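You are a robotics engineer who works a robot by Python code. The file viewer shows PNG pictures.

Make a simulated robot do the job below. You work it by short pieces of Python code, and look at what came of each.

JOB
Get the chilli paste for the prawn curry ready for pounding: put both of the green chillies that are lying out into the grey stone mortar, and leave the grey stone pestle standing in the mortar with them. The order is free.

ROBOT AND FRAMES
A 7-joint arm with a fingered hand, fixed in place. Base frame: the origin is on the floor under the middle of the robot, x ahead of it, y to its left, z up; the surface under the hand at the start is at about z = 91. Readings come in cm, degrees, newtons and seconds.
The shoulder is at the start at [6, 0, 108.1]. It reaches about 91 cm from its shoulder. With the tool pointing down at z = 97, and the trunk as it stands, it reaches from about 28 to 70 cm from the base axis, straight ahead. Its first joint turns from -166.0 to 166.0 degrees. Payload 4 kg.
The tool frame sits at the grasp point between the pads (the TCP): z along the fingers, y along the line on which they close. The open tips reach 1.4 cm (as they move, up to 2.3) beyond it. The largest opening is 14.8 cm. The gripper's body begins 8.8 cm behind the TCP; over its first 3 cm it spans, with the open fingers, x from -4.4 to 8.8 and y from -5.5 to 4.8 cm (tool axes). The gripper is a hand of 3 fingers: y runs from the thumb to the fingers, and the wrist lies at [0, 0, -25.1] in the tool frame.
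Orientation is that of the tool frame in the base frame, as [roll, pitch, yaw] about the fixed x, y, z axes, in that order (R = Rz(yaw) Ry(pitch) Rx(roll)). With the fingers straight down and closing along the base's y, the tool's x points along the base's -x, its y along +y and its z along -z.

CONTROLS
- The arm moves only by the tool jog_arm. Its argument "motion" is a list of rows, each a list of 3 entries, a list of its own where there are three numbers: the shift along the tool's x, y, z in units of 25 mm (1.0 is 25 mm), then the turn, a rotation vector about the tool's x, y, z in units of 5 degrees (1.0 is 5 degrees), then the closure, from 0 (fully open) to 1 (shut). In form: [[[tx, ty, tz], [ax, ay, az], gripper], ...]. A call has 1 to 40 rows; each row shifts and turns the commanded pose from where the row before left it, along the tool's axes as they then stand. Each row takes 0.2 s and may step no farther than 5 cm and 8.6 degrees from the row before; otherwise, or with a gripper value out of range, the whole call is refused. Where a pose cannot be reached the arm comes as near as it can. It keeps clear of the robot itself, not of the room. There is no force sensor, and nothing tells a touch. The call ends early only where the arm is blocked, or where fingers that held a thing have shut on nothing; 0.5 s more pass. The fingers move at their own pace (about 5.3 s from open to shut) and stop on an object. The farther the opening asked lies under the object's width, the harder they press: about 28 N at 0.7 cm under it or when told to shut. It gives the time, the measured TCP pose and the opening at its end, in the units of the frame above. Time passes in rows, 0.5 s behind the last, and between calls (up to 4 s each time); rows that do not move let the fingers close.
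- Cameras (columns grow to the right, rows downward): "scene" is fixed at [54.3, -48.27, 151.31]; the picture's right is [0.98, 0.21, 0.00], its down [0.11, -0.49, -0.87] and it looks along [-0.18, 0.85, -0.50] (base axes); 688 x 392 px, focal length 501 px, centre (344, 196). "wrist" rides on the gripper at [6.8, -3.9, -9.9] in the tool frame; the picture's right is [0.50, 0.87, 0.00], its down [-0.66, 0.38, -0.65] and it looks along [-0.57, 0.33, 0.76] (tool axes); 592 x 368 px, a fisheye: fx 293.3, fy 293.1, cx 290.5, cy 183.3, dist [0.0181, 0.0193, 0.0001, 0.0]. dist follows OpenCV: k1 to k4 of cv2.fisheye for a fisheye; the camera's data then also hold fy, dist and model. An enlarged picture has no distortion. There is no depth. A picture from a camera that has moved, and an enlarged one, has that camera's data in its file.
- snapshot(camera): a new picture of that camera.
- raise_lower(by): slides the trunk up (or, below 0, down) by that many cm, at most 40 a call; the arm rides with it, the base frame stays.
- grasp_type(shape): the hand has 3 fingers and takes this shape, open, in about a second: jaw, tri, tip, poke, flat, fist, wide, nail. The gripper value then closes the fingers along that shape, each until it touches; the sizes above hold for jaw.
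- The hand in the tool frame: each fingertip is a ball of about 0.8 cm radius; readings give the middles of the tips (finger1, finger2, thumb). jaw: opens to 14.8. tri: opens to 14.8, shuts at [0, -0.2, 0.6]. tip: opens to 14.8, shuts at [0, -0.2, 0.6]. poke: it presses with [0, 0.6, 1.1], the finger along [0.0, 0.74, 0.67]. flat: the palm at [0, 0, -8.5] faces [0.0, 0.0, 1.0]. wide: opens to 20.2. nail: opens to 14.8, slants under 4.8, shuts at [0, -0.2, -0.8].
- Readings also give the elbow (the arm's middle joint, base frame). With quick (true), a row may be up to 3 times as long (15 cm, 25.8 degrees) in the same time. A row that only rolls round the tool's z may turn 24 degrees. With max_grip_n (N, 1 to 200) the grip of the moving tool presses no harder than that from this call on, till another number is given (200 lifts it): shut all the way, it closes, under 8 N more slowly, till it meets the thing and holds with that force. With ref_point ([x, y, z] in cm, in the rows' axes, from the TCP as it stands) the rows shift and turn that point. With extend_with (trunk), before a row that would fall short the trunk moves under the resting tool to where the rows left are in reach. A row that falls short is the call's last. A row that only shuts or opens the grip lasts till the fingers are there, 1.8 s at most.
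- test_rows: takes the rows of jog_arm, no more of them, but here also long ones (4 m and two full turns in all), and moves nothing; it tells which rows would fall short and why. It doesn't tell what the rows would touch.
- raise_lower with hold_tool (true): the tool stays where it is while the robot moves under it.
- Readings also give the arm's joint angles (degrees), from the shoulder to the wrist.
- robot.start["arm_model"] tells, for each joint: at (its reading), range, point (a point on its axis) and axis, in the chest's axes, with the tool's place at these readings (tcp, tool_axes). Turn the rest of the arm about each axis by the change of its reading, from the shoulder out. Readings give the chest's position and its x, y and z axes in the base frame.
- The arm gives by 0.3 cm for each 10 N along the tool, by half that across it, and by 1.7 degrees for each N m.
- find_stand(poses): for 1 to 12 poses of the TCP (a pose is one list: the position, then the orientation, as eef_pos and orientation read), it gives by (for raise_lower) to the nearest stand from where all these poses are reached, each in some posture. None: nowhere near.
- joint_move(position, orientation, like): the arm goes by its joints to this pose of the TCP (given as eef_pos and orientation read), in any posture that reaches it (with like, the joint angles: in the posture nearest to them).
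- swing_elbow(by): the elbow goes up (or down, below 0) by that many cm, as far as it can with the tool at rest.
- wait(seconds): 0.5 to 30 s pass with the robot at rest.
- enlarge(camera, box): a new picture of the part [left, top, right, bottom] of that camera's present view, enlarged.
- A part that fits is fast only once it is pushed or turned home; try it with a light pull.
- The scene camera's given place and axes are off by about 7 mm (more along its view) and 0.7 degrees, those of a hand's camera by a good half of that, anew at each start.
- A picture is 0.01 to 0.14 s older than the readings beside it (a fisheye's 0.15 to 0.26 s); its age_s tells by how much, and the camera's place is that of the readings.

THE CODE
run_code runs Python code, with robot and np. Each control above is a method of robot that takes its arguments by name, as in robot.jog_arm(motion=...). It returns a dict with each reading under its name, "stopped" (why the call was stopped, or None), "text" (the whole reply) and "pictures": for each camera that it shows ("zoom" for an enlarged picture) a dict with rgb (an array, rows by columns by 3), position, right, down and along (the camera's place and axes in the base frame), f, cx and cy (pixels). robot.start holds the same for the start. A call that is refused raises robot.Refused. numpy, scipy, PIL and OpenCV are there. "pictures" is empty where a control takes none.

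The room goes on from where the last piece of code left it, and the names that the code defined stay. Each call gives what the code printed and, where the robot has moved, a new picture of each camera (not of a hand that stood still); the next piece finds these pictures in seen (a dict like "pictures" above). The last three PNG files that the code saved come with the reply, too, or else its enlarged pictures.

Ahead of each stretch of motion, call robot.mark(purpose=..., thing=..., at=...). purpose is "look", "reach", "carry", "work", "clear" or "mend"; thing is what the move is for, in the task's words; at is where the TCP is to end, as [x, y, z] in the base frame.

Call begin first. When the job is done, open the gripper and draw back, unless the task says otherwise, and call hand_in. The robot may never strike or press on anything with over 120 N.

Request:
begin()

```text
The code runs in /workdir/runs/start0.
t: 0.0
eef_pos: [32.94, 33.22, 123.52]
orientation: [179.9, 0.0, 180.0]
width: 14.8
shape: jaw
fingertips: [[7.12, 4.08, 0.61], [-7.08, 4.14, 0.65], [0.0, -8.29, 0.61]]
joint angles: [-35.3, 14.1, 21.0, 67.5, -5.0, 99.2, -34.9]
elbow: [14.31, 7.71, 139.77]
trunk travel left (down, up): [-51.6, 7.4]
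chest position: [-0.01, -0.07, 108.0]
chest axes: [[1.0, 0.0004, 0.0], [-0.0004, 1.0, -0.0001], [0.0, 0.0001, 1.0]]
at 0 s; pictures: scene, wrist
```

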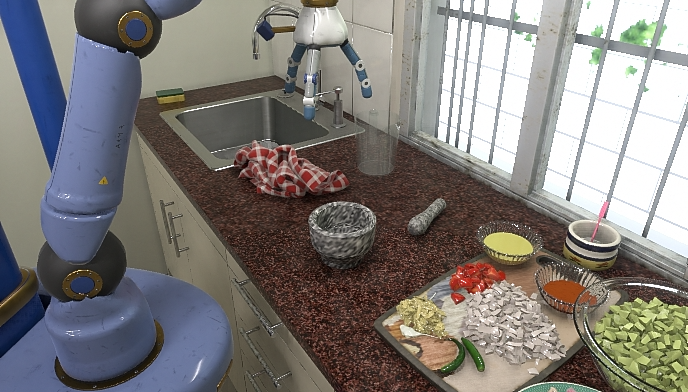

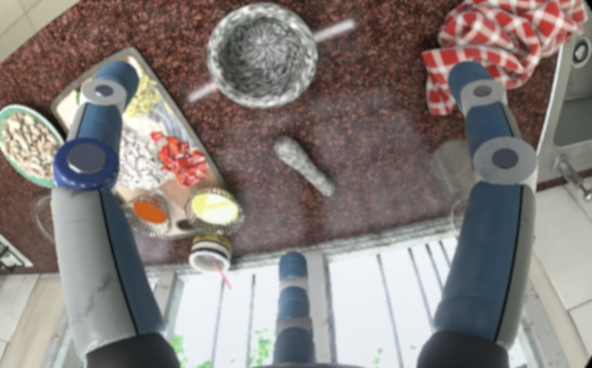

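```python
print(robot.start.keys())
print(robot.start['text'])
print(robot.start['arm_model'])
for k,p in robot.start['pictures'].items():
    print(k,{a:b for a,b in p.items() if a!='rgb'})
z1=robot.enlarge(camera='scene',box=[400,300,520,392])['pictures']['zoom']
z2=robot.enlarge(camera='scene',box=[290,180,460,280])['pictures']['zoom']
z3=robot.enlarge(camera='scene',box=[360,200,688,392])['pictures']['zoom']
for p in (z1,z2,z3): print({a:b for a,b in p.items() if a!='rgb'},p['rgb'].shape)
```

```text
dict_keys(['stopped', 'text', 't', 'eef_pos', 'orientation', 'width', 'shape', 'fingertips', 'joint angles', 'elbow', 'trunk travel left (down, up)', 'chest position', 'chest axes', 'pictures', 'arm_model'])
t: 0.0
eef_pos: [32.94, 33.22, 123.52]
orientation: [179.9, 0.0, 180.0]
width: 14.8
shape: jaw
fingertips: [[7.12, 4.08, 0.61], [-7.08, 4.14, 0.65], [0.0, -8.29, 0.61]]
joint angles: [-35.3, 14.1, 21.0, 67.5, -5.0, 99.2, -34.9]
elbow: [14.31, 7.71, 139.77]
trunk travel left (down, up): [-51.6, 7.4]
chest position: [-0.01, -0.07, 108.0]
chest axes: [[1.0, 0.0004, 0.0], [-0.0004, 1.0, -0.0001], [0.0, 0.0001, 1.0]]
{'at': [-35.35, 14.13, 20.97, 67.48, -5.01, 99.18, -34.94], 'range': [[-164.0, 164.0], [-84.0, 118.0], [-147.0, 147.0], [2.0, 147.0], [-164.0, 164.0], [-115.0, 115.0], [-172.0, 172.0]], 'point': [[6.0, -0.01, -16.17], [6.0, -0.02, 0.02], [8.01, 1.41, 9.81], [14.64, 7.71, 31.83], [20.44, 15.41, 37.09], [32.91, 33.17, 40.63], [32.91, 33.18, 33.63]], 'axis': [[0.0, 0.0001, -1.0], [-0.5785, 0.8157, 0.0001], [0.1991, 0.1411, 0.9698], [-0.8233, 0.5609, 0.0874], [0.5673, 0.8076, 0.161], [-0.8184, 0.5746, 0.0013], [-0.0002, 0.0019, -1.0]], 'slides': [False, False, False, False, False, False, False], 'tcp': [32.91, 33.21, 15.56], 'tool_axes': [[-1.0, 0.0023, 0.0002],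 [0.0023, 1.0, 0.0019], [-0.0002, 0.0019, -1.0]]}
scene {'position': array([ 54.3 , -48.27, 151.31]), 'right': array([0.9772, 0.2121, 0.    ]), 'down': array([ 0.1063, -0.4896, -0.8654]), 'along': array([-0.1836,  0.8457, -0.501 ]), 'f': 501.2, 'cx': 344.0, 'cy': 196.0, 'age_s': 0.028}
wrist {'position': array([ 26.17,  29.45, 133.5 ]), 'right': array([-0.4996,  0.8663,  0.0015]), 'down': array([0.6554, 0.3768, 0.6545]), 'along': array([ 0.5664,  0.328 , -0.756 ]), 'f': 293.3, 'cx': 290.5, 'cy': 183.3, 'fy': 293.1, 'dist': array([0.0181, 0.0193, 0.0001, 0.    ]), 'model': 'fisheye', 'age_s': 0.227}
{'position': array([ 54.3 , -48.27, 151.31]), 'right': array([0.9772, 0.2121, 0.    ]), 'down': array([ 0.1063, -0.4896, -0.8654]), 'along': array([-0.1836,  0.8457, -0.501 ]), 'f': 2135.4, 'cx': -150.3, 'cy': -443.1, 'age_s': 0.028} (392, 688, 3)
{'position': array([ 54.3 , -48.27, 151.31]), 'right': array([0.9772, 0.2121, 0.    ]), 'down': array([ 0.1063, -0.4896, -0.8654]), 'along': array([-0.1836,  0.8457, -0.501 ]), 'f': 1964.5, 'cx': 222.5, 'cy': 62.7, 'age_s': 0.028} (392, 688, 3)
{'position': array([ 54.3 , -48.27, 151.31]), 'right': array([0.9772, 0.2121, 0.    ]), 'down': array([ 0.1063, -0.4896, -0.8654]), 'along': array([-0.1836,  0.8457, -0.501 ]), 'f': 1023.2, 'cx': -14.3, 'cy': -8.2, 'age_s': 0.028} (392, 688, 3)
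at 0 s; pictures: 002_zoom.png, 003_zoom.png, 004_zoom.png
```

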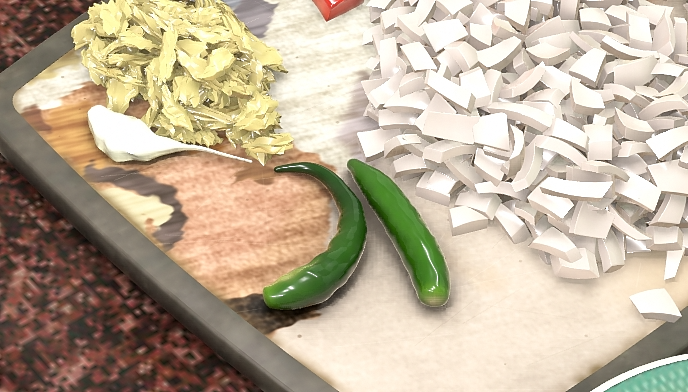

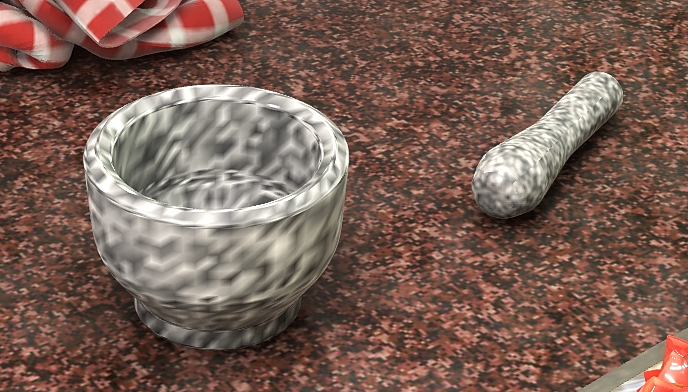

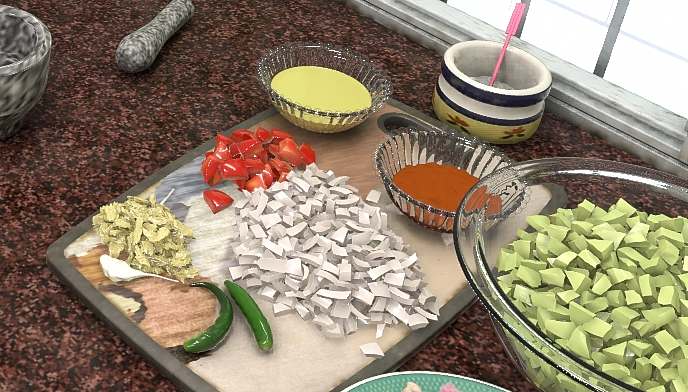

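```python
w1=robot.enlarge(camera='wrist',box=[180,0,360,120])['pictures']['zoom']
w2=robot.enlarge(camera='wrist',box=[240,120,370,210])['pictures']['zoom']
w3=robot.enlarge(camera='wrist',box=[30,30,250,250])['pictures']['zoom']
for p in (w1,w2,w3): print({a:b for a,b in p.items() if a!='rgb'},p['rgb'].shape)
```

```text
{'position': array([ 26.17,  29.45, 133.5 ]), 'right': array([-0.4996,  0.8663,  0.0015]), 'down': array([0.6554, 0.3768, 0.6545]), 'along': array([ 0.5664,  0.328 , -0.756 ]), 'f': 813.4, 'cx': 367.6, 'cy': 690.3, 'age_s': 0.227} (592, 592, 3)
{'position': array([ 26.17,  29.45, 133.5 ]), 'right': array([-0.4996,  0.8663,  0.0015]), 'down': array([0.6554, 0.3768, 0.6545]), 'along': array([ 0.5664,  0.328 , -0.756 ]), 'f': 1292.7, 'cx': 228.0, 'cy': 380.4, 'age_s': 0.227} (592, 592, 3)
{'position': array([ 26.17,  29.45, 133.5 ]), 'right': array([-0.4996,  0.8663,  0.0015]), 'down': array([0.6554, 0.3768, 0.6545]), 'along': array([ 0.5664,  0.328 , -0.756 ]), 'f': 499.6, 'cx': 661.7, 'cy': 413.7, 'age_s': 0.227} (592, 592, 3)
at 0 s; pictures: 005_zoom.png, 006_zoom.png, 007_zoom.png
```

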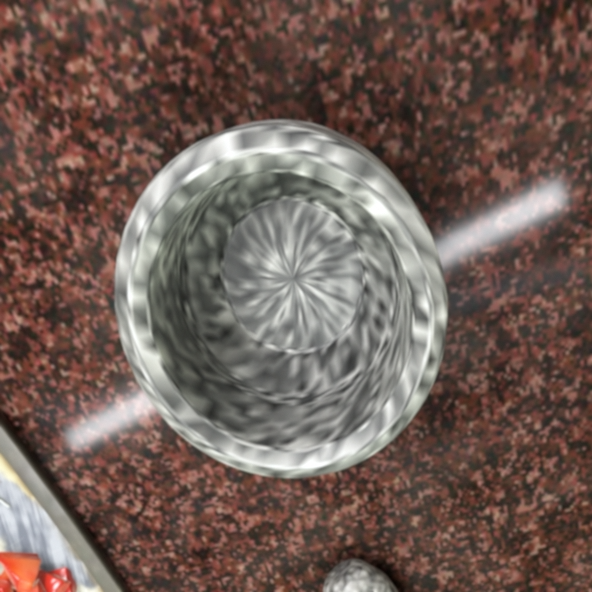

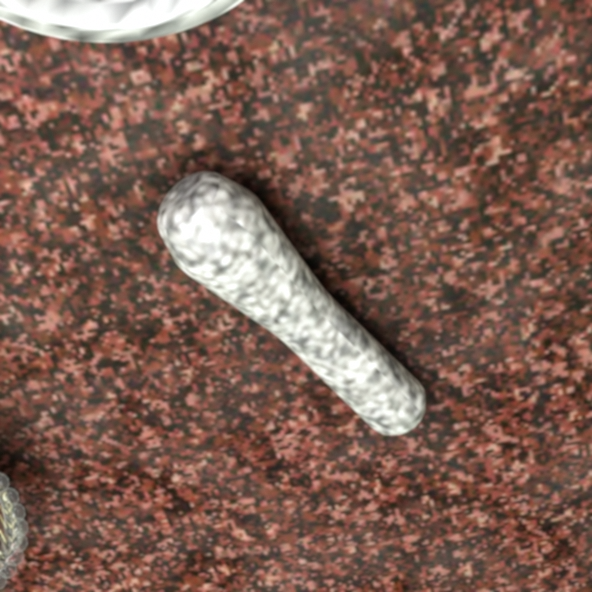

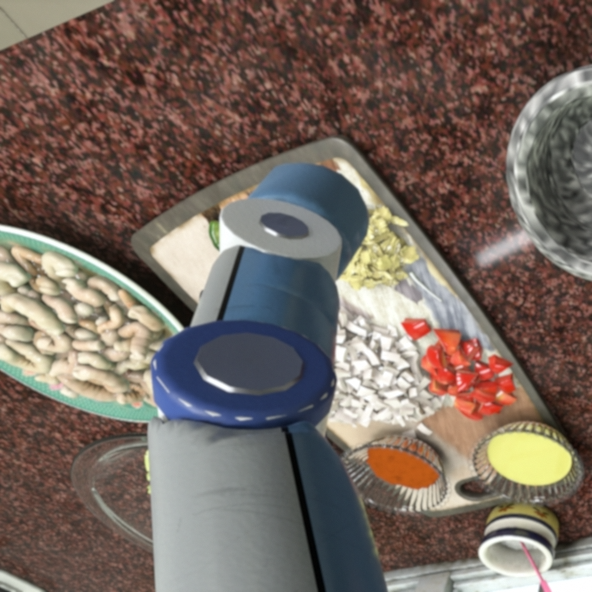

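```python
import cv2
from scipy.spatial.transform import Rotation as Rot
from PIL import Image, ImageDraw
np.set_printoptions(precision=2,suppress=True)
def ray(p,u,v):
    if p.get('model')=='fisheye':
        K=np.array([[p['f'],0,p['cx']],[0,p['fy'],p['cy']],[0,0,1]])
        x,y=cv2.fisheye.undistortPoints(np.array([[[u,v]]],float),K,np.array(p['dist'],float))[0,0]
    else:
        x=(u-p['cx'])/p['f'];y=(v-p['cy'])/p['f']
    d=np.array(p['along'])+x*np.array(p['right'])+y*np.array(p['down'])
    return np.array(p['position'],float),d/np.linalg.norm(d)
def onz(p,u,v,z):
    o,d=ray(p,u,v);return o+d*(z-o[2])/d[2]
def tri(*obs):
    A=np.zeros((3,3));b=np.zeros(3);rs=[ray(*o) for o in obs]
    for o,d in rs:
        M=np.eye(3)-np.outer(d,d);A+=M;b+=M@o
    X=np.linalg.solve(A,b)
    return X,[round(float(np.linalg.norm(np.cross(X-o,d))),2) for o,d in rs]
def proj(p,X):
    X=np.atleast_2d(X)-np.array(p['position'])
    c=np.stack([X@p['right'],X@p['down'],X@p['along']],1)
    if p.get('model')=='fisheye':
        r=np.hypot(c[:,0],c[:,1]);th=np.arctan2(r,c[:,2]);k=p['dist']
        td=th*(1+k[0]*th**2+k[1]*th**4+k[2]*th**6+k[3]*th**8)
        return np.stack([p['cx']+p['f']*td*c[:,0]/r,p['cy']+p['fy']*td*c[:,1]/r],1)
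    return np.stack([p['cx']+p['f']*c[:,0]/c[:,2],p['cy']+p['f']*c[:,1]/c[:,2]],1)
print('pestle head',tri((z2,507,183),(w2,207,220)))
print('pestle end',tri((z2,602,92),(w2,396,406)))
print('tomato piece',tri((z3,217,201),(w3,416,327)))
print('oil',tri((z3,321,90),(w3,531,459)))
print('chilli powder',tri((z3,444,189),(w3,402,467)))
print('board corner',tri((z3,47,255),(w3,338,138)))
# mortar rim fit
from scipy.optimize import least_squares
rs=[(112,158),(123,129),(160,108),(218,98),(275,108),(310,130),(324,158),(305,188),(260,205),(215,210),(165,204),(128,186)]
rw=[(285,152),(200,170),(146,230),(132,300),(160,378),(220,432),(300,452),(375,421),(414,340),(404,255),(355,184)]
for z in (98,99,100,101,102,103):
    out=[]
    for p,pts in ((z2,rs),(w1,rw)):
        P=np.array([onz(p,u,v,z) for u,v in pts])
        r=least_squares(lambda q:np.hypot(P[:,0]-q[0],P[:,1]-q[1])-q[2],[*P[:,:2].mean(0),5])
        out.append((r.x,round(r.fun.std(),2)))
    print(z,out)
for nm,pts in (('A',[(277,169),(310,169),(340,192),(352,225),(340,260),(310,285),(268,297)]),('B',[(353,163),(380,190),(405,228),(425,265),(434,298)])):
    print(nm,np.array([onz(z1,u,v,93) for u,v in pts]))
```

```text
pestle head (array([50.56, 42.66, 91.89]), [0.11, 0.11])
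pestle end (array([55.21, 54.77, 91.26]), [0.19, 0.19])
tomato piece (array([59.57, 21.58, 91.73]), [0.1, 0.1])
oil (array([68.8 , 37.05, 94.05]), [0.14, 0.14])
chilli powder (array([77.98, 24.69, 93.76]), [0.02, 0.02])
board corner (array([46.19, 12.71, 91.09]), [0.02, 0.02])
98 [(array([36.4 , 32.9 ,  5.25]), np.float64(0.08)), (array([37.03, 31.44,  5.81]), np.float64(0.08))]
99 [(array([36.74, 31.38,  5.15]), np.float64(0.08)), (array([36.73, 31.39,  5.65]), np.float64(0.08))]
100 [(array([37.07, 29.86,  5.06]), np.float64(0.07)), (array([36.42, 31.33,  5.48]), np.float64(0.07))]
101 [(array([37.41, 28.33,  4.96]), np.float64(0.07)), (array([36.12, 31.28,  5.32]), np.float64(0.07))]
102 [(array([37.74, 26.81,  4.86]), np.float64(0.07)), (array([35.81, 31.22,  5.16]), np.float64(0.07))]
103 [(array([38.08, 25.29,  4.76]), np.float64(0.07)), (array([35.5 , 31.16,  4.99]), np.float64(0.07))]
A [[57.6   9.94 93.  ]
 [58.78 10.2  93.  ]
 [59.87  9.3  93.  ]
 [60.31  7.82 93.  ]
 [59.92  6.13 93.  ]
 [58.94  4.8  93.  ]
 [57.55  3.97 93.  ]]
B [[60.31 10.83 93.  ]
 [61.27  9.7  93.  ]
 [62.14  8.08 93.  ]
 [62.8   6.53 93.  ]
 [63.08  5.13 93.  ]]
at 0 s; pictures: none, as the robot has not moved
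```

```python
def topdown(p,x0,x1,y0,y1,z,s=40,grid=1):
    xs=np.arange(x0,x1,1/s);ys=np.arange(y1,y0,-1/s)
    X,Y=np.meshgrid(xs,ys)
    uv=proj(p,np.stack([X.ravel(),Y.ravel(),np.full(X.size,z)],1)).astype(np.float32)
    im=cv2.remap(np.ascontiguousarray(p['rgb']),uv[:,0].reshape(X.shape),uv[:,1].reshape(X.shape),cv2.INTER_CUBIC)
    for x in range(int(np.ceil(x0)),int(x1)+1,grid):
        for y in range(int(np.ceil(y0)),int(y1)+1,grid):
            cv2.circle(im,(int((x-x0)*s),int((y1-y)*s)),1,(0,0,255),-1)
        cv2.putText(im,str(x),(int((x-x0)*s)-8,12),0,0.4,(0,255,255),1)
    for y in range(int(np.ceil(y0)),int(y1)+1,grid):
        cv2.putText(im,str(y),(0,int((y1-y)*s)+4),0,0.4,(0,255,255),1)
    return im
Image.fromarray(topdown(z1,52,70,0,16,92.2)).save('td.png')
zz=robot.enlarge(camera='scene',box=[330,90,520,250])['pictures']['zoom']
Image.fromarray(zz['rgb']).save('zz.png')
zh=robot.enlarge(camera='scene',box=[240,0,400,130])['pictures']['zoom']
Image.fromarray(zh['rgb']).save('zh.png')
```

```text
at 0 s; pictures: td.png, zz.png, zh.png
```

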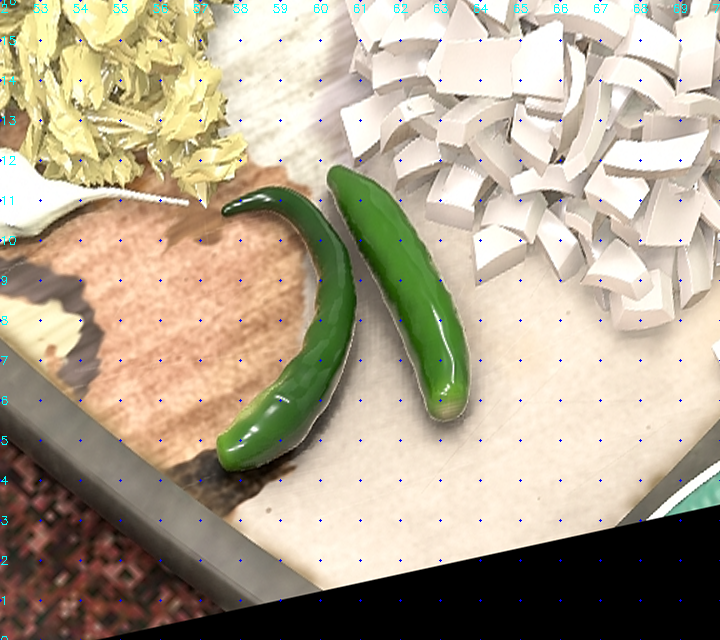

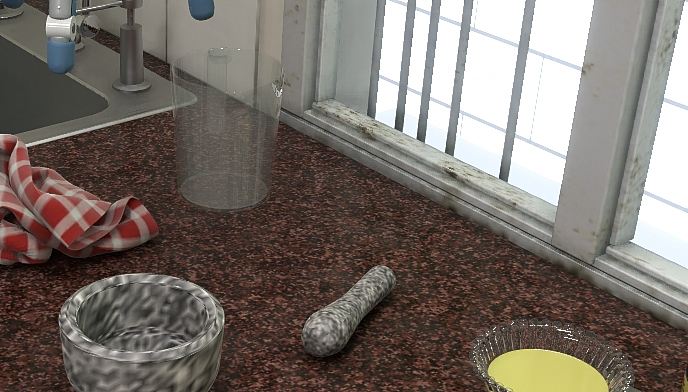

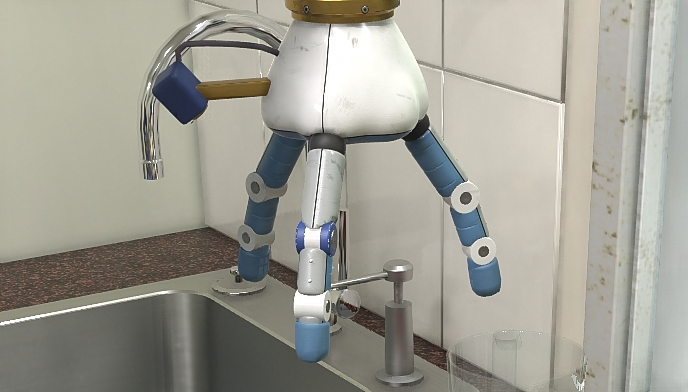

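```python
from scipy.spatial.transform import Slerp
from scipy.interpolate import CubicSpline
def Rdown(phi):
    a=np.radians(phi);y=np.array([np.cos(a),np.sin(a),0]);z=np.array([0,0,-1.]);return Rot.from_matrix(np.stack([np.cross(y,z),y,z],1))
def pose(r): return np.array(r['eef_pos'],float),Rot.from_euler('xyz',r['orientation'],degrees=True)
last=robot.start
def rows_from(poses,grips,p0,R0):
    rows=[]
    for (p,R),g in zip(poses,grips):
        t=R0.inv().apply(p-p0)/2.5;a=np.degrees((R0.inv()*R).as_rotvec())/5
        rows.append([[float(v) for v in t],[float(v) for v in a],float(g)]);p0,R0=p,R
    return rows
def bez(P,s):
    P=[np.array(p,float) for p in P]
    while len(P)>1:P=[(1-s)*a+s*b for a,b in zip(P[:-1],P[1:])]
    return P[0]
def sm(s): s=np.clip(s,0,1);return s*s*(3-2*s)
def path(p0,R0,ctrl,R1,vmax=3.5,wmax=7,rspan=(0,1),nmin=2):
    P=[p0]+list(ctrl);ss=np.linspace(0,1,400);Q=np.array([bez(P,s) for s in ss])
    L=np.r_[0,np.cumsum(np.linalg.norm(np.diff(Q,axis=0),axis=1))]+ss*1e-9
    sl=Slerp([0,1],Rot.concatenate([R0,R1]))
    for n in range(nmin,200):
        ts=np.arange(1,n+1)/n
        ps=[bez(P,np.interp(sm(t)*L[-1],L,ss)) for t in ts]
        Rs=[sl(float(sm((t-rspan[0])/(rspan[1]-rspan[0])))) for t in ts]
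        rr=rows_from(list(zip(ps,Rs)),[0]*n,p0,R0)
        if max(np.linalg.norm(r[0]) for r in rr)*2.5<=vmax and max(np.linalg.norm(r[1]) for r in rr)*5<=wmax: return list(zip(ps,Rs))
def run(rows,**k):
    global last
    last=robot.jog_arm(motion=rows,**k);print(last['text']);return last
def tips(r):
    p,R=pose(r);return p+R.apply(np.array(r['fingertips']))
p0,R0=pose(last)
ps=path(p0,R0,[[56,10,120],[59.3,7.0,103]],Rdown(143))
rows=rows_from(ps,[0.72]*len(ps),p0,R0)
print(len(rows));print(robot.test_rows(motion=rows)['text'])
print(proj(zh,tips(last)))
```

```text
20
every row is in reach
fingertips at the last pose, as now bent (base frame): [[51.7, 3.7, 102.5], [60.2, 15.1, 102.5], [65.8, 2.0, 102.5]]
[[257.07 256.05]
 [487.62 272.17]
 [315.47 335.81]]
at 0 s; pictures: scene, wrist
```

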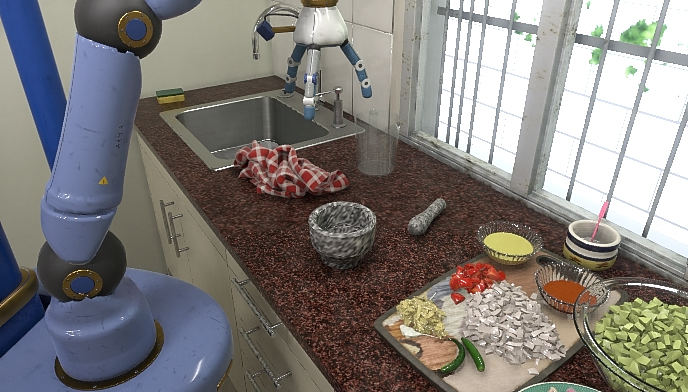

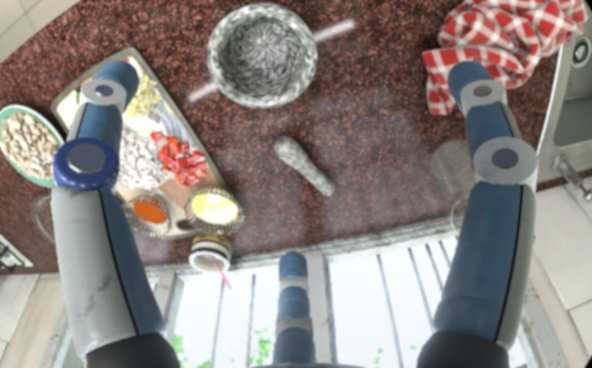

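```python
tgt=[59.4,6.8,103]
robot.mark(purpose='reach',thing='curved green chilli',at=[59.4,6.8,93.5])
p0,R0=pose(last)
ps=path(p0,R0,[[56,10,120],tgt],Rdown(143))
r1=run(rows_from(ps,[0.72]*len(ps),p0,R0))
wa=robot.snapshot(camera='wrist')['pictures']['wrist']
wa1=robot.enlarge(camera='wrist',box=[190,0,390,200])['pictures']['zoom']
sa1=robot.enlarge(camera='scene',box=[400,270,540,392])['pictures']['zoom']
print(tips(last),proj(sa1,tips(last)),proj(wa1,tips(last)))
```

```text
t: 4.4
eef_pos: [59.42, 6.65, 103.08]
orientation: [-180.0, -0.3, -127.3]
width: 4.18
shape: jaw
fingertips: [[2.5, 1.42, 0.59], [-2.48, 1.42, 0.54], [0.01, -2.91, 0.6]]
joint angles: [2.3, 34.6, 15.5, 72.8, -9.2, 73.9, -129.6]
elbow: [28.12, 0.08, 133.69]
joints allow a turn about the tool's z of: [330.0, -50.0]
trunk travel left (down, up): [-51.6, 7.4]
chest position: [-0.0, -0.09, 108.0]
chest axes: [[1.0, 0.0, -0.0001], [0.0, 1.0, 0.0], [0.0001, 0.0, 1.0]]
[[ 56.77   5.52 102.5 ]
 [ 59.79   9.48 102.53]
 [ 61.73   4.88 102.48]] [[259.5  136.81]
 [331.59  85.85]
 [377.61 165.13]] [[448.27 413.95]
 [297.81 600.38]
 [146.63 413.1 ]]
at 4 s; pictures: scene, wrist, 014_zoom.png, 015_zoom.png
```

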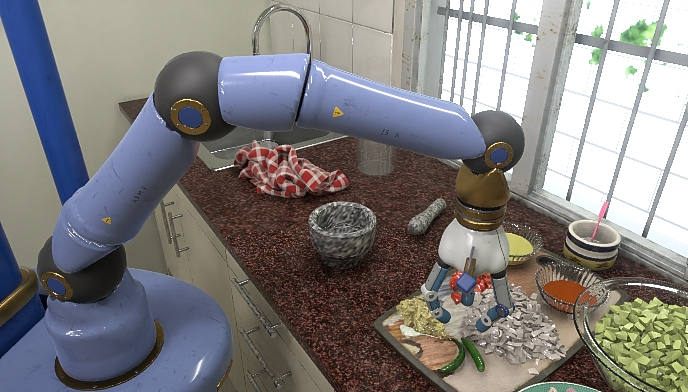

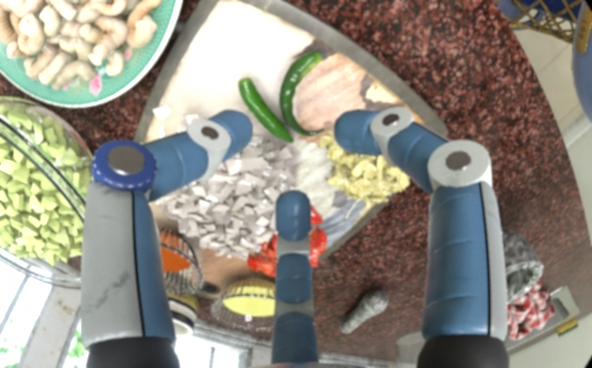

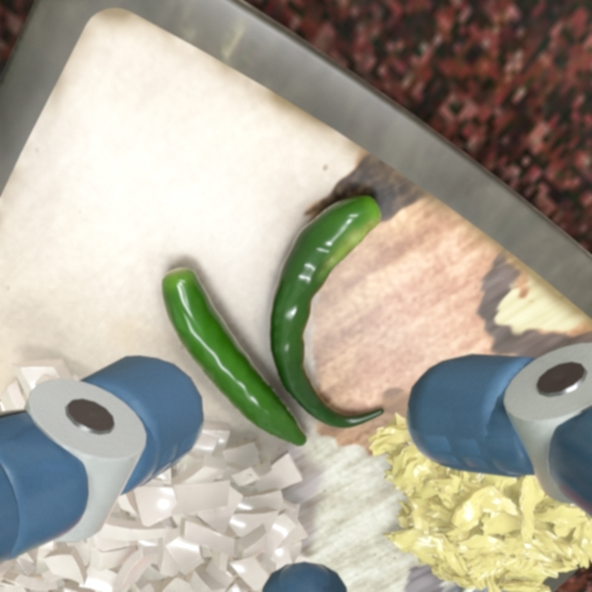

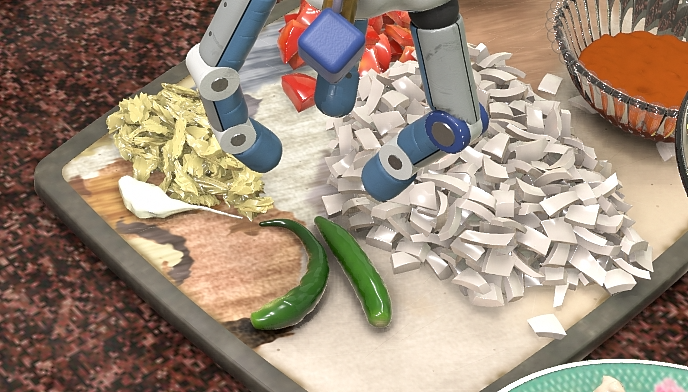

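```python
wa2=robot.enlarge(camera='wrist',box=[200,80,390,240])['pictures']['zoom']
sa2=robot.enlarge(camera='scene',box=[415,270,525,340])['pictures']['zoom']
def draw(p,pts,rad=None,name='d.png'):
    im=np.ascontiguousarray(p['rgb']).copy()
    for X in np.atleast_2d(pts):
        u,v=proj(p,X)[0];cv2.circle(im,(int(round(u)),int(round(v))),2,(255,0,0),-1)
        if rad:
            d=X-p['position'];d/=np.linalg.norm(d);a=np.cross(d,[0.1,0.3,1]);a/=np.linalg.norm(a);b=np.cross(d,a)
            uv=proj(p,np.array([X+rad*(np.cos(t)*a+np.sin(t)*b) for t in np.linspace(0,6.283,40)]))
            cv2.polylines(im,[np.round(uv).astype(np.int32)],True,(255,0,0),1)
    Image.fromarray(im).save(name)
draw(wa2,tips(last),0.8,'d1.png');draw(sa2,tips(last),0.8,'d2.png')
print(proj(wa2,tips(last)),proj(sa2,tips(last)))
print('A tip',tri((z1,276,169),(wa1,382,412)))
print('B tip',tri((z1,352,163),(wa1,301,440)))
print('B end',tri((z1,434,296),(wa1,178,278)))
print('A end',tri((z1,269,297),(wa1,373,208)))
print('speck',tri((z1,301,363),(wa1,325,167)))
Image.fromarray(np.hstack([topdown(z1,52,68,0,16,92),topdown(wa1,52,68,0,16,92)])).save('td.png')
```

```text
[[455.92 218.15]
 [281.27 434.55]
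 [105.79 217.17]] [[196.81 238.48]
 [322.45 149.67]
 [402.65 287.85]]
A tip (array([57.44, 12.1 , 90.95]), [0.26, 0.26])
B tip (array([60.3 , 13.05, 90.81]), [0.19, 0.19])
B end (array([63.17,  6.66, 91.37]), [0.16, 0.16])
A end (array([57.4 ,  5.25, 91.66]), [0.27, 0.27])
speck (array([58.68,  4.61, 89.35]), [0.35, 0.35])
at 4 s; pictures: d1.png, d2.png, td.png
```

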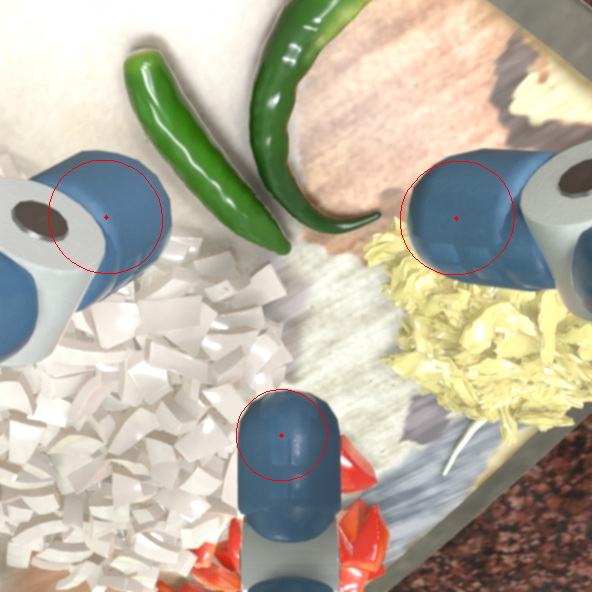

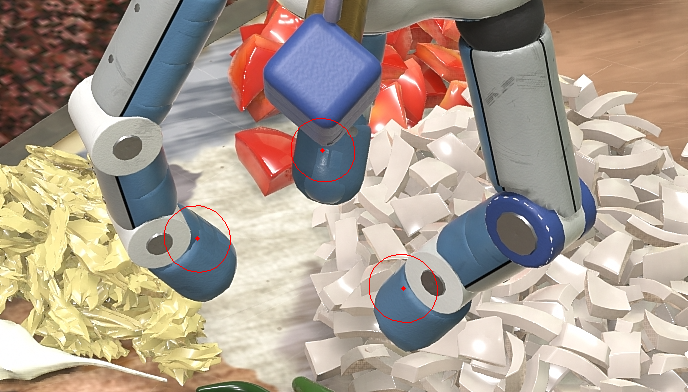

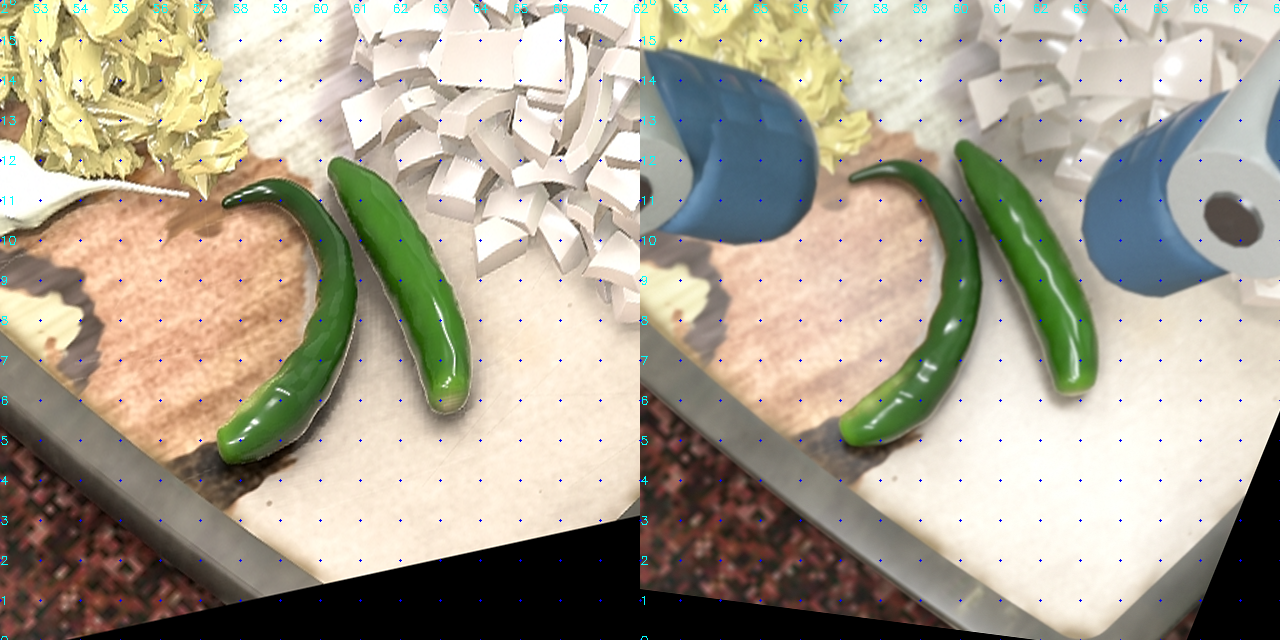

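```python
wa3=robot.enlarge(camera='wrist',box=[340,0,520,150])['pictures']['zoom']
wa4=robot.enlarge(camera='wrist',box=[310,190,440,350])['pictures']['zoom']
sa3=robot.enlarge(camera='scene',box=[290,290,460,392])['pictures']['zoom']
sa4=robot.enlarge(camera='scene',box=[320,235,460,325])['pictures']['zoom']
def td_raw(p,x0,x1,y0,y1,z,s):
    xs=np.arange(x0,x1,1/s);ys=np.arange(y1,y0,-1/s);X,Y=np.meshgrid(xs,ys)
    uv=proj(p,np.stack([X.ravel(),Y.ravel(),np.full(X.size,z)],1)).astype(np.float32)
    U,V=uv[:,0].reshape(X.shape),uv[:,1].reshape(X.shape)
    g=cv2.cvtColor(np.ascontiguousarray(p['rgb']),cv2.COLOR_RGB2GRAY)
    h,w=g.shape
    return cv2.remap(g,U,V,cv2.INTER_LINEAR).astype(np.float32),(U>1)&(U<w-2)&(V>1)&(V<h-2),X,Y
def match(pa,pb,box,z,s=12,half=18,srch=30,step=24,thr=0.7):
    A,ma,X,Y=td_raw(pa,*box,z,s);B,mb,_,_=td_raw(pb,*box,z,s)
    f=lambda I:cv2.GaussianBlur(I,(0,0),1.2)-cv2.GaussianBlur(I,(0,0),8)
    A0=A;A=f(A);B=f(B);out=[]
    for i in range(half+srch,A.shape[0]-half-srch,step):
        for j in range(half+srch,A.shape[1]-half-srch,step):
            if not ma[i-half:i+half+1,j-half:j+half+1].all():continue
            if np.percentile(A0[i-half:i+half+1,j-half:j+half+1],97)>170:continue
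            c=cv2.matchTemplate(B[i-half-srch:i+half+srch+1,j-half-srch:j+half+srch+1],A[i-half:i+half+1,j-half:j+half+1],cv2.TM_CCOEFF_NORMED)
            a,b=np.unravel_index(c.argmax(),c.shape)
            if c[a,b]<thr or min(a,b)==0 or max(a,b)==2*srch:continue
            ii,jj=i+a-srch,j+b-srch
            if not mb[ii-half:ii+half+1,jj-half:jj+half+1].all():continue
            da=.5*(c[a-1,b]-c[a+1,b])/(c[a-1,b]-2*c[a,b]+c[a+1,b]);db=.5*(c[a,b-1]-c[a,b+1])/(c[a,b-1]-2*c[a,b]+c[a,b+1])
            Pa=[X[i,j],Y[i,j],z];Pb=[X[ii,jj]+db/s,Y[ii,jj]-da/s,z]
            out.append((proj(pa,Pa)[0],proj(pb,Pb)[0],np.array(Pb)-Pa,Pa))
    return out
M=[]
r0=robot.start
for na,pa,ra,nb,pb,rb in [('z2',z2,None,'w1',w1,r0),('z2',z2,None,'w2',w2,r0),('sa3',sa3,None,'w3',w3,r0),('sa3',sa3,None,'wa3',wa3,r1),('sa3',sa3,None,'wa1',wa1,r1),('sa4',sa4,None,'wa4',wa4,r1),('sa4',sa4,None,'w1',w1,r0),('w1',w1,r0,'wa4',wa4,r1),('w3',w3,r0,'wa3',wa3,r1),('w2',w2,r0,'wa4',wa4,r1)]:
    m=match(pa,pb,(20,75,-10,65),90.5)
    if m: print(na,nb,len(m),np.median([x[2] for x in m],0),np.std([x[2] for x in m],0),np.mean([x[3] for x in m],0))
    M+=[(pa,ra,x[0],pb,rb,x[1]) for x in m]
```

```text
z2 w1 34 [-0.13  1.05  0.  ] [0.12 0.2  0.  ] [45.35 37.71 90.5 ]
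z2 w2 44 [-0.09  1.18  0.  ] [0.06 0.2  0.  ] [50.64 46.32 90.5 ]
sa3 w3 34 [-0.15  0.46  0.  ] [0.25 0.44 0.  ] [44.53 11.12 90.5 ]
sa3 wa3 36 [-0.57  0.52  0.  ] [0.24 0.36 0.  ] [43.17  8.61 90.5 ]
sa3 wa1 1 [ 2.19 -2.42  0.  ] [0. 0. 0.] [54.   5.  90.5]
sa4 wa4 32 [-0.4   0.91  0.  ] [0.04 0.08 0.  ] [49.12 31.69 90.5 ]
sa4 w1 22 [-0.09  0.77  0.  ] [0.07 0.11 0.  ] [47.   28.36 90.5 ]
w1 wa4 34 [-0.26  0.02  0.  ] [0.05 0.07 0.  ] [48.12 38.41 90.5 ]
w3 wa3 30 [-0.42  0.14  0.  ] [0.02 0.01 0.  ] [47.4   6.53 90.5 ]
w2 wa4 39 [-0.23 -0.04  0.  ] [0.04 0.06 0.  ] [51.33 46.79 90.5 ]
at 4 s; pictures: 020_zoom.png, 021_zoom.png, 022_zoom.png
```

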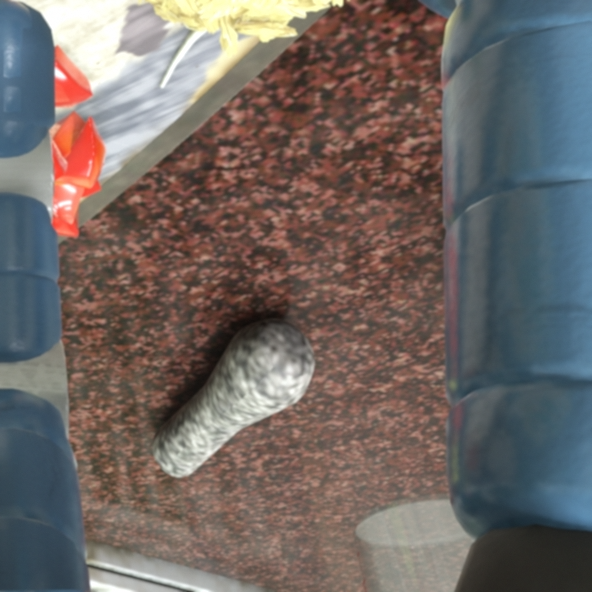

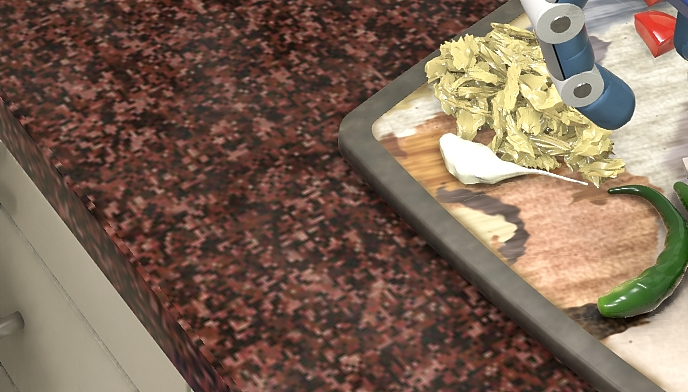

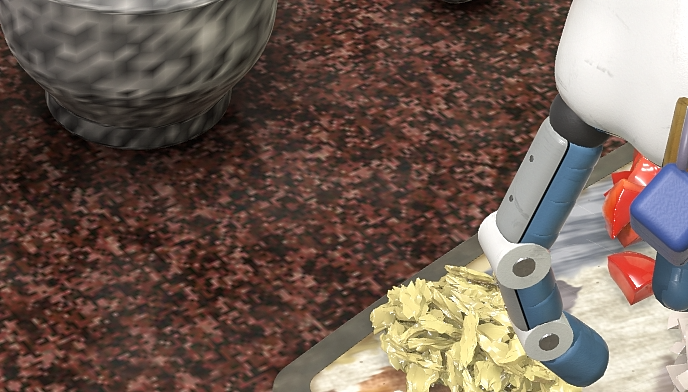

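```python
def corr(p,q):
    C=np.stack([p['right'],p['down'],p['along']],1);C2=C@Rot.from_rotvec(np.radians(q[3:6])).as_matrix()
    o=dict(p);o['position']=np.array(p['position'])+C@q[:3];o['right'],o['down'],o['along']=C2.T;return o
TO=[(zh,'s',r0,[(254,267),(486,281),(312,346)]),(sa2,'s',r1,[(201,266),(328,172),(411,317)]),(wa2,'w',r1,[(470,217),(289.5,440),(109,215)])]
def resid(q):
    qs,qw,zc=q[:6],q[6:12],q[12];cache={}
    def C(p,r):
        if id(p) not in cache: cache[id(p)]=corr(p,qs if r is None else qw)
        return cache[id(p)]
    R=[]
    for pa,ra,ua,pb,rb,ub in M:
        R+=list((onz(C(pa,ra),*ua,zc)-onz(C(pb,rb),*ub,zc))[:2]/0.25)
    for p,k,r,uv in TO:
        c=C(p,None if k=='s' else r)
        for X,u in zip(tips(r),uv):
            o,d=ray(c,*u);R+=list(np.cross(X-o,d)/0.08)
    R+=list(qs/np.array([.5,.5,.9,.6,.6,.6]))+list(qw/np.array([.3,.3,.5,.35,.35,.35]))
    return np.array(R)
sol=least_squares(resid,np.r_[np.zeros(12),90.5],loss='soft_l1');Q=sol.x;print(Q,np.sqrt(np.diag(np.linalg.inv(sol.jac.T@sol.jac))),np.median(abs(sol.fun)))
S=lambda p:corr(p,Q[:6]);W=lambda p:corr(p,Q[6:12])
print('A tip',tri((S(z1),276,169),(W(wa1),382,412)))
print('B tip',tri((S(z1),352,163),(W(wa1),301,440)))
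print('B end',tri((S(z1),434,299),(W(wa1),177,272)))
print('A end',tri((S(z1),266,298),(W(wa1),377,206)))
print('speck',tri((S(z1),318,336),(W(wa1),325,167)))
print('pestle head',tri((S(z2),507,183),(W(w2),207,220),(W(wa4),270,364)))
print('pestle end',tri((S(z2),602,92),(W(w2),396,406),(W(wa4),177,453)))
Image.fromarray(np.hstack([topdown(S(z1),52,68,0,16,92),topdown(W(wa1),52,68,0,16,92)])).save('td.png')
for z in (91,91.5,92):
    A,ma,X,Y=td_raw(S(z1),52,60,3,13,z,30);B,mb,_,_=td_raw(W(wa1),52,60,3,13,z,30)
    f=lambda I:cv2.GaussianBlur(I,(0,0),2)-cv2.GaussianBlur(I,(0,0),10)
    c=cv2.matchTemplate(f(B),f(A)[95:190,30:180],cv2.TM_CCOEFF_NORMED);a,b=np.unravel_index(c.argmax(),c.shape);print(z,c.max(),(b-30)/30,-(a-95)/30)
```

```text
[-0.51  0.09  0.2   0.47  0.4   0.3  -0.13 -0.06  0.2  -0.26 -0.06  0.41
 90.7 ] [0.14 0.17 0.14 0.11 0.09 0.09 0.05 0.05 0.11 0.06 0.07 0.07 0.09] 0.04814025393147858
A tip (array([57.44, 11.69, 91.99]), [0.03, 0.03])
B tip (array([60.17, 12.16, 92.38]), [0.03, 0.03])
B end (array([62.92,  6.19, 92.43]), [0.06, 0.06])
A end (array([57.25,  5.22, 92.29]), [0.06, 0.06])
speck (array([58.79,  4.08, 92.18]), [0.33, 0.33])
pestle head (array([50.62, 42.53, 92.76]), [0.02, 0.17, 0.19])
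pestle end (array([55.18, 54.34, 92.24]), [0.11, 0.04, 0.08])
91 0.9385089 -0.2 -0.4666666666666667
91.5 0.98234296 -0.06666666666666667 -0.16666666666666666
92 0.92444706 0.03333333333333333 0.06666666666666667
at 4 s; pictures: td.png
```

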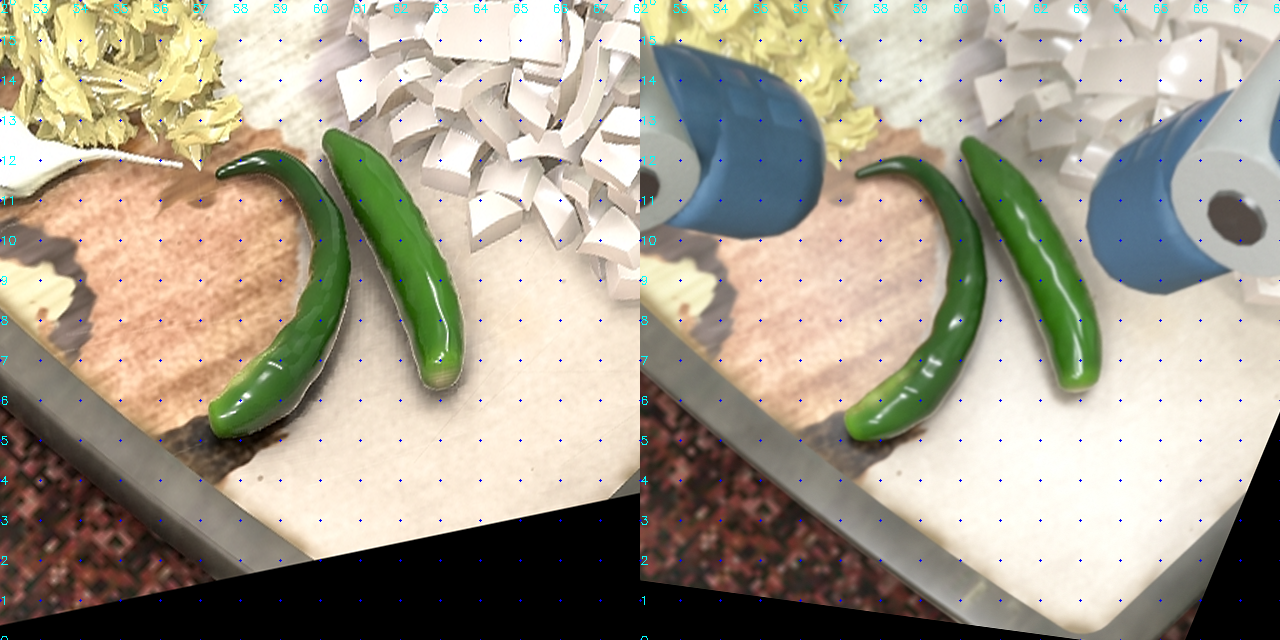

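```python
from scipy import ndimage as ndi
box=(53,68,1,15);s=50
def mask_of(p,z):
    xs=np.arange(box[0],box[1],1/s);ys=np.arange(box[3],box[2],-1/s);X,Y=np.meshgrid(xs,ys)
    uv=proj(p,np.stack([X.ravel(),Y.ravel(),np.full(X.size,z)],1)).astype(np.float32)
    im=cv2.remap(np.ascontiguousarray(p['rgb']),uv[:,0].reshape(X.shape),uv[:,1].reshape(X.shape),cv2.INTER_CUBIC).astype(int)
    m=(im[...,1]>im[...,0]+8)&(im[...,1]>im[...,2]+8)
    m=ndi.binary_opening(ndi.binary_fill_holes(ndi.binary_closing(m,iterations=2)),iterations=3)
    return ndi.label(m)[0],X,Y
lab,X,Y=mask_of(W(wa1),92.4)
ij=lambda x,y:(int(round((box[3]-y)*s)),int(round((x-box[0])*s)))
mA=lab==lab[ij(59.4,7)];mB=lab==lab[ij(62.3,9)]
dA=ndi.distance_transform_edt(~mA)/s;dB=ndi.distance_transform_edt(~mB)/s
for m in (mA,mB):
    d=ndi.distance_transform_edt(m)/s;print('com',(X*d).sum()/d.sum(),(Y*d).sum()/d.sum(),'rmax',d.max())
def fpos(c,phi,r): return np.array([np.array(c[:2])+r*np.array([np.cos(np.radians(phi+a)),np.sin(np.radians(phi+a))]) for a in (60,-60,180)])
dist=lambda D,P:ndi.map_coordinates(D,[(box[3]-P[:,1])*s,(P[:,0]-box[0])*s],order=1)
ims=[]
for ty in (5.9,6.3,6.7):
    so=least_squares(lambda q:np.r_[dist(dA,fpos(q[:2],q[2],q[3]))-0.8,fpos(q[:2],q[2],q[3])[2,1]-ty],[58.8,7.4,147,2.3],diff_step=1e-3)
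    q=so.x;print(ty,q,so.fun,'thumb to B',dist(dB,fpos(q[:2],q[2],q[3]+.4))[2])
    im=topdown(W(wa1),*box,92.4,s=s)
    for r,col in ((q[3],(255,0,0)),(q[3]+.4,(0,0,255))):
        for P in fpos(q[:2],q[2],r):cv2.circle(im,ij(*P)[::-1],int(.85*s),col,1)
    ims.append(im[100:600,100:600])
Image.fromarray(np.hstack(ims)).save('td.png')
```

```text
com 59.232880917832375 7.391282224805421 rmax 0.6324555320336759
com 61.978002530899104 9.161888124632842 rmax 0.6887670143089025
5.9 [ 58.72   7.14 144.19   2.12] [0. 0. 0. 0.] thumb to B 1.746255769433933
6.3 [ 58.9    7.42 147.59   2.1 ] [ 0. -0. -0. -0.] thumb to B 1.3929422791426378
6.7 [ 58.98   7.71 152.02   2.15] [ 0.  0. -0. -0.] thumb to B 1.071547099472735
at 4 s; pictures: td.png
```

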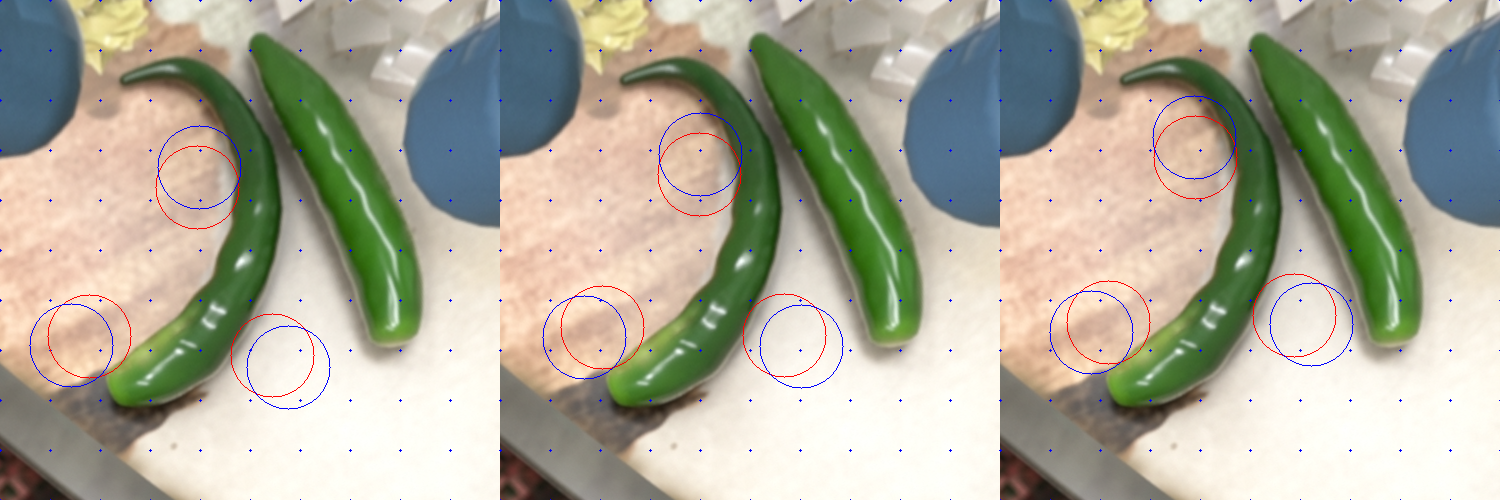

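```python
robot.mark(purpose='reach',thing='curved green chilli',at=[58.45,7.3,93.3])
p0,R0=pose(last)
ps=path(p0,R0,[[58.45,7.3,99],[58.45,7.3,95.2]],Rdown(147),vmax=2.2)
r2=run(rows_from(ps,[0.72]*len(ps),p0,R0))
wb=robot.enlarge(camera='wrist',box=[200,50,390,230])['pictures']['zoom']
sb=robot.enlarge(camera='scene',box=[400,310,515,385])['pictures']['zoom']
T=tips(last);print(T,dist(dA,T),dist(dB,T))
draw(W(wb),np.vstack([T,T-[0,0,1.9]]),0.85,'d1.png');draw(S(sb),np.vstack([T,T-[0,0,1.9]]),0.85,'d2.png')
im=topdown(W(wb),*box,92.4,s=s)
for P in T:cv2.circle(im,ij(*P[:2])[::-1],int(.85*s),(255,0,0),1)
cv2.drawContours(im,cv2.findContours((mA|mB).astype(np.uint8),cv2.RETR_LIST,cv2.CHAIN_APPROX_NONE)[0],-1,(255,0,255),1)
Image.fromarray(im).save('td.png')
```

```text
t: 6.1
eef_pos: [58.16, 7.41, 95.16]
orientation: [180.0, 0.4, -122.8]
width: 4.18
shape: jaw
fingertips: [[2.5, 1.42, 0.59], [-2.48, 1.42, 0.54], [0.01, -2.91, 0.6]]
joint angles: [3.0, 37.0, 16.3, 83.8, -10.8, 60.5, -131.7]
elbow: [29.27, -0.23, 133.02]
joints allow a turn about the tool's z of: [350.0, -70.0]
trunk travel left (down, up): [-51.6, 7.4]
chest position: [-0.0, -0.08, 108.0]
chest axes: [[1.0, 0.0, 0.0], [0.0, 1.0, -0.0001], [0.0, 0.0001, 1.0]]
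[[55.61  6.08 94.55]
 [58.31 10.27 94.64]
 [60.6   5.83 94.56]] [1.65 1.18 0.98] [6.48 2.19 1.85]
at 6 s; pictures: scene, wrist, d1.png, d2.png, td.png
```

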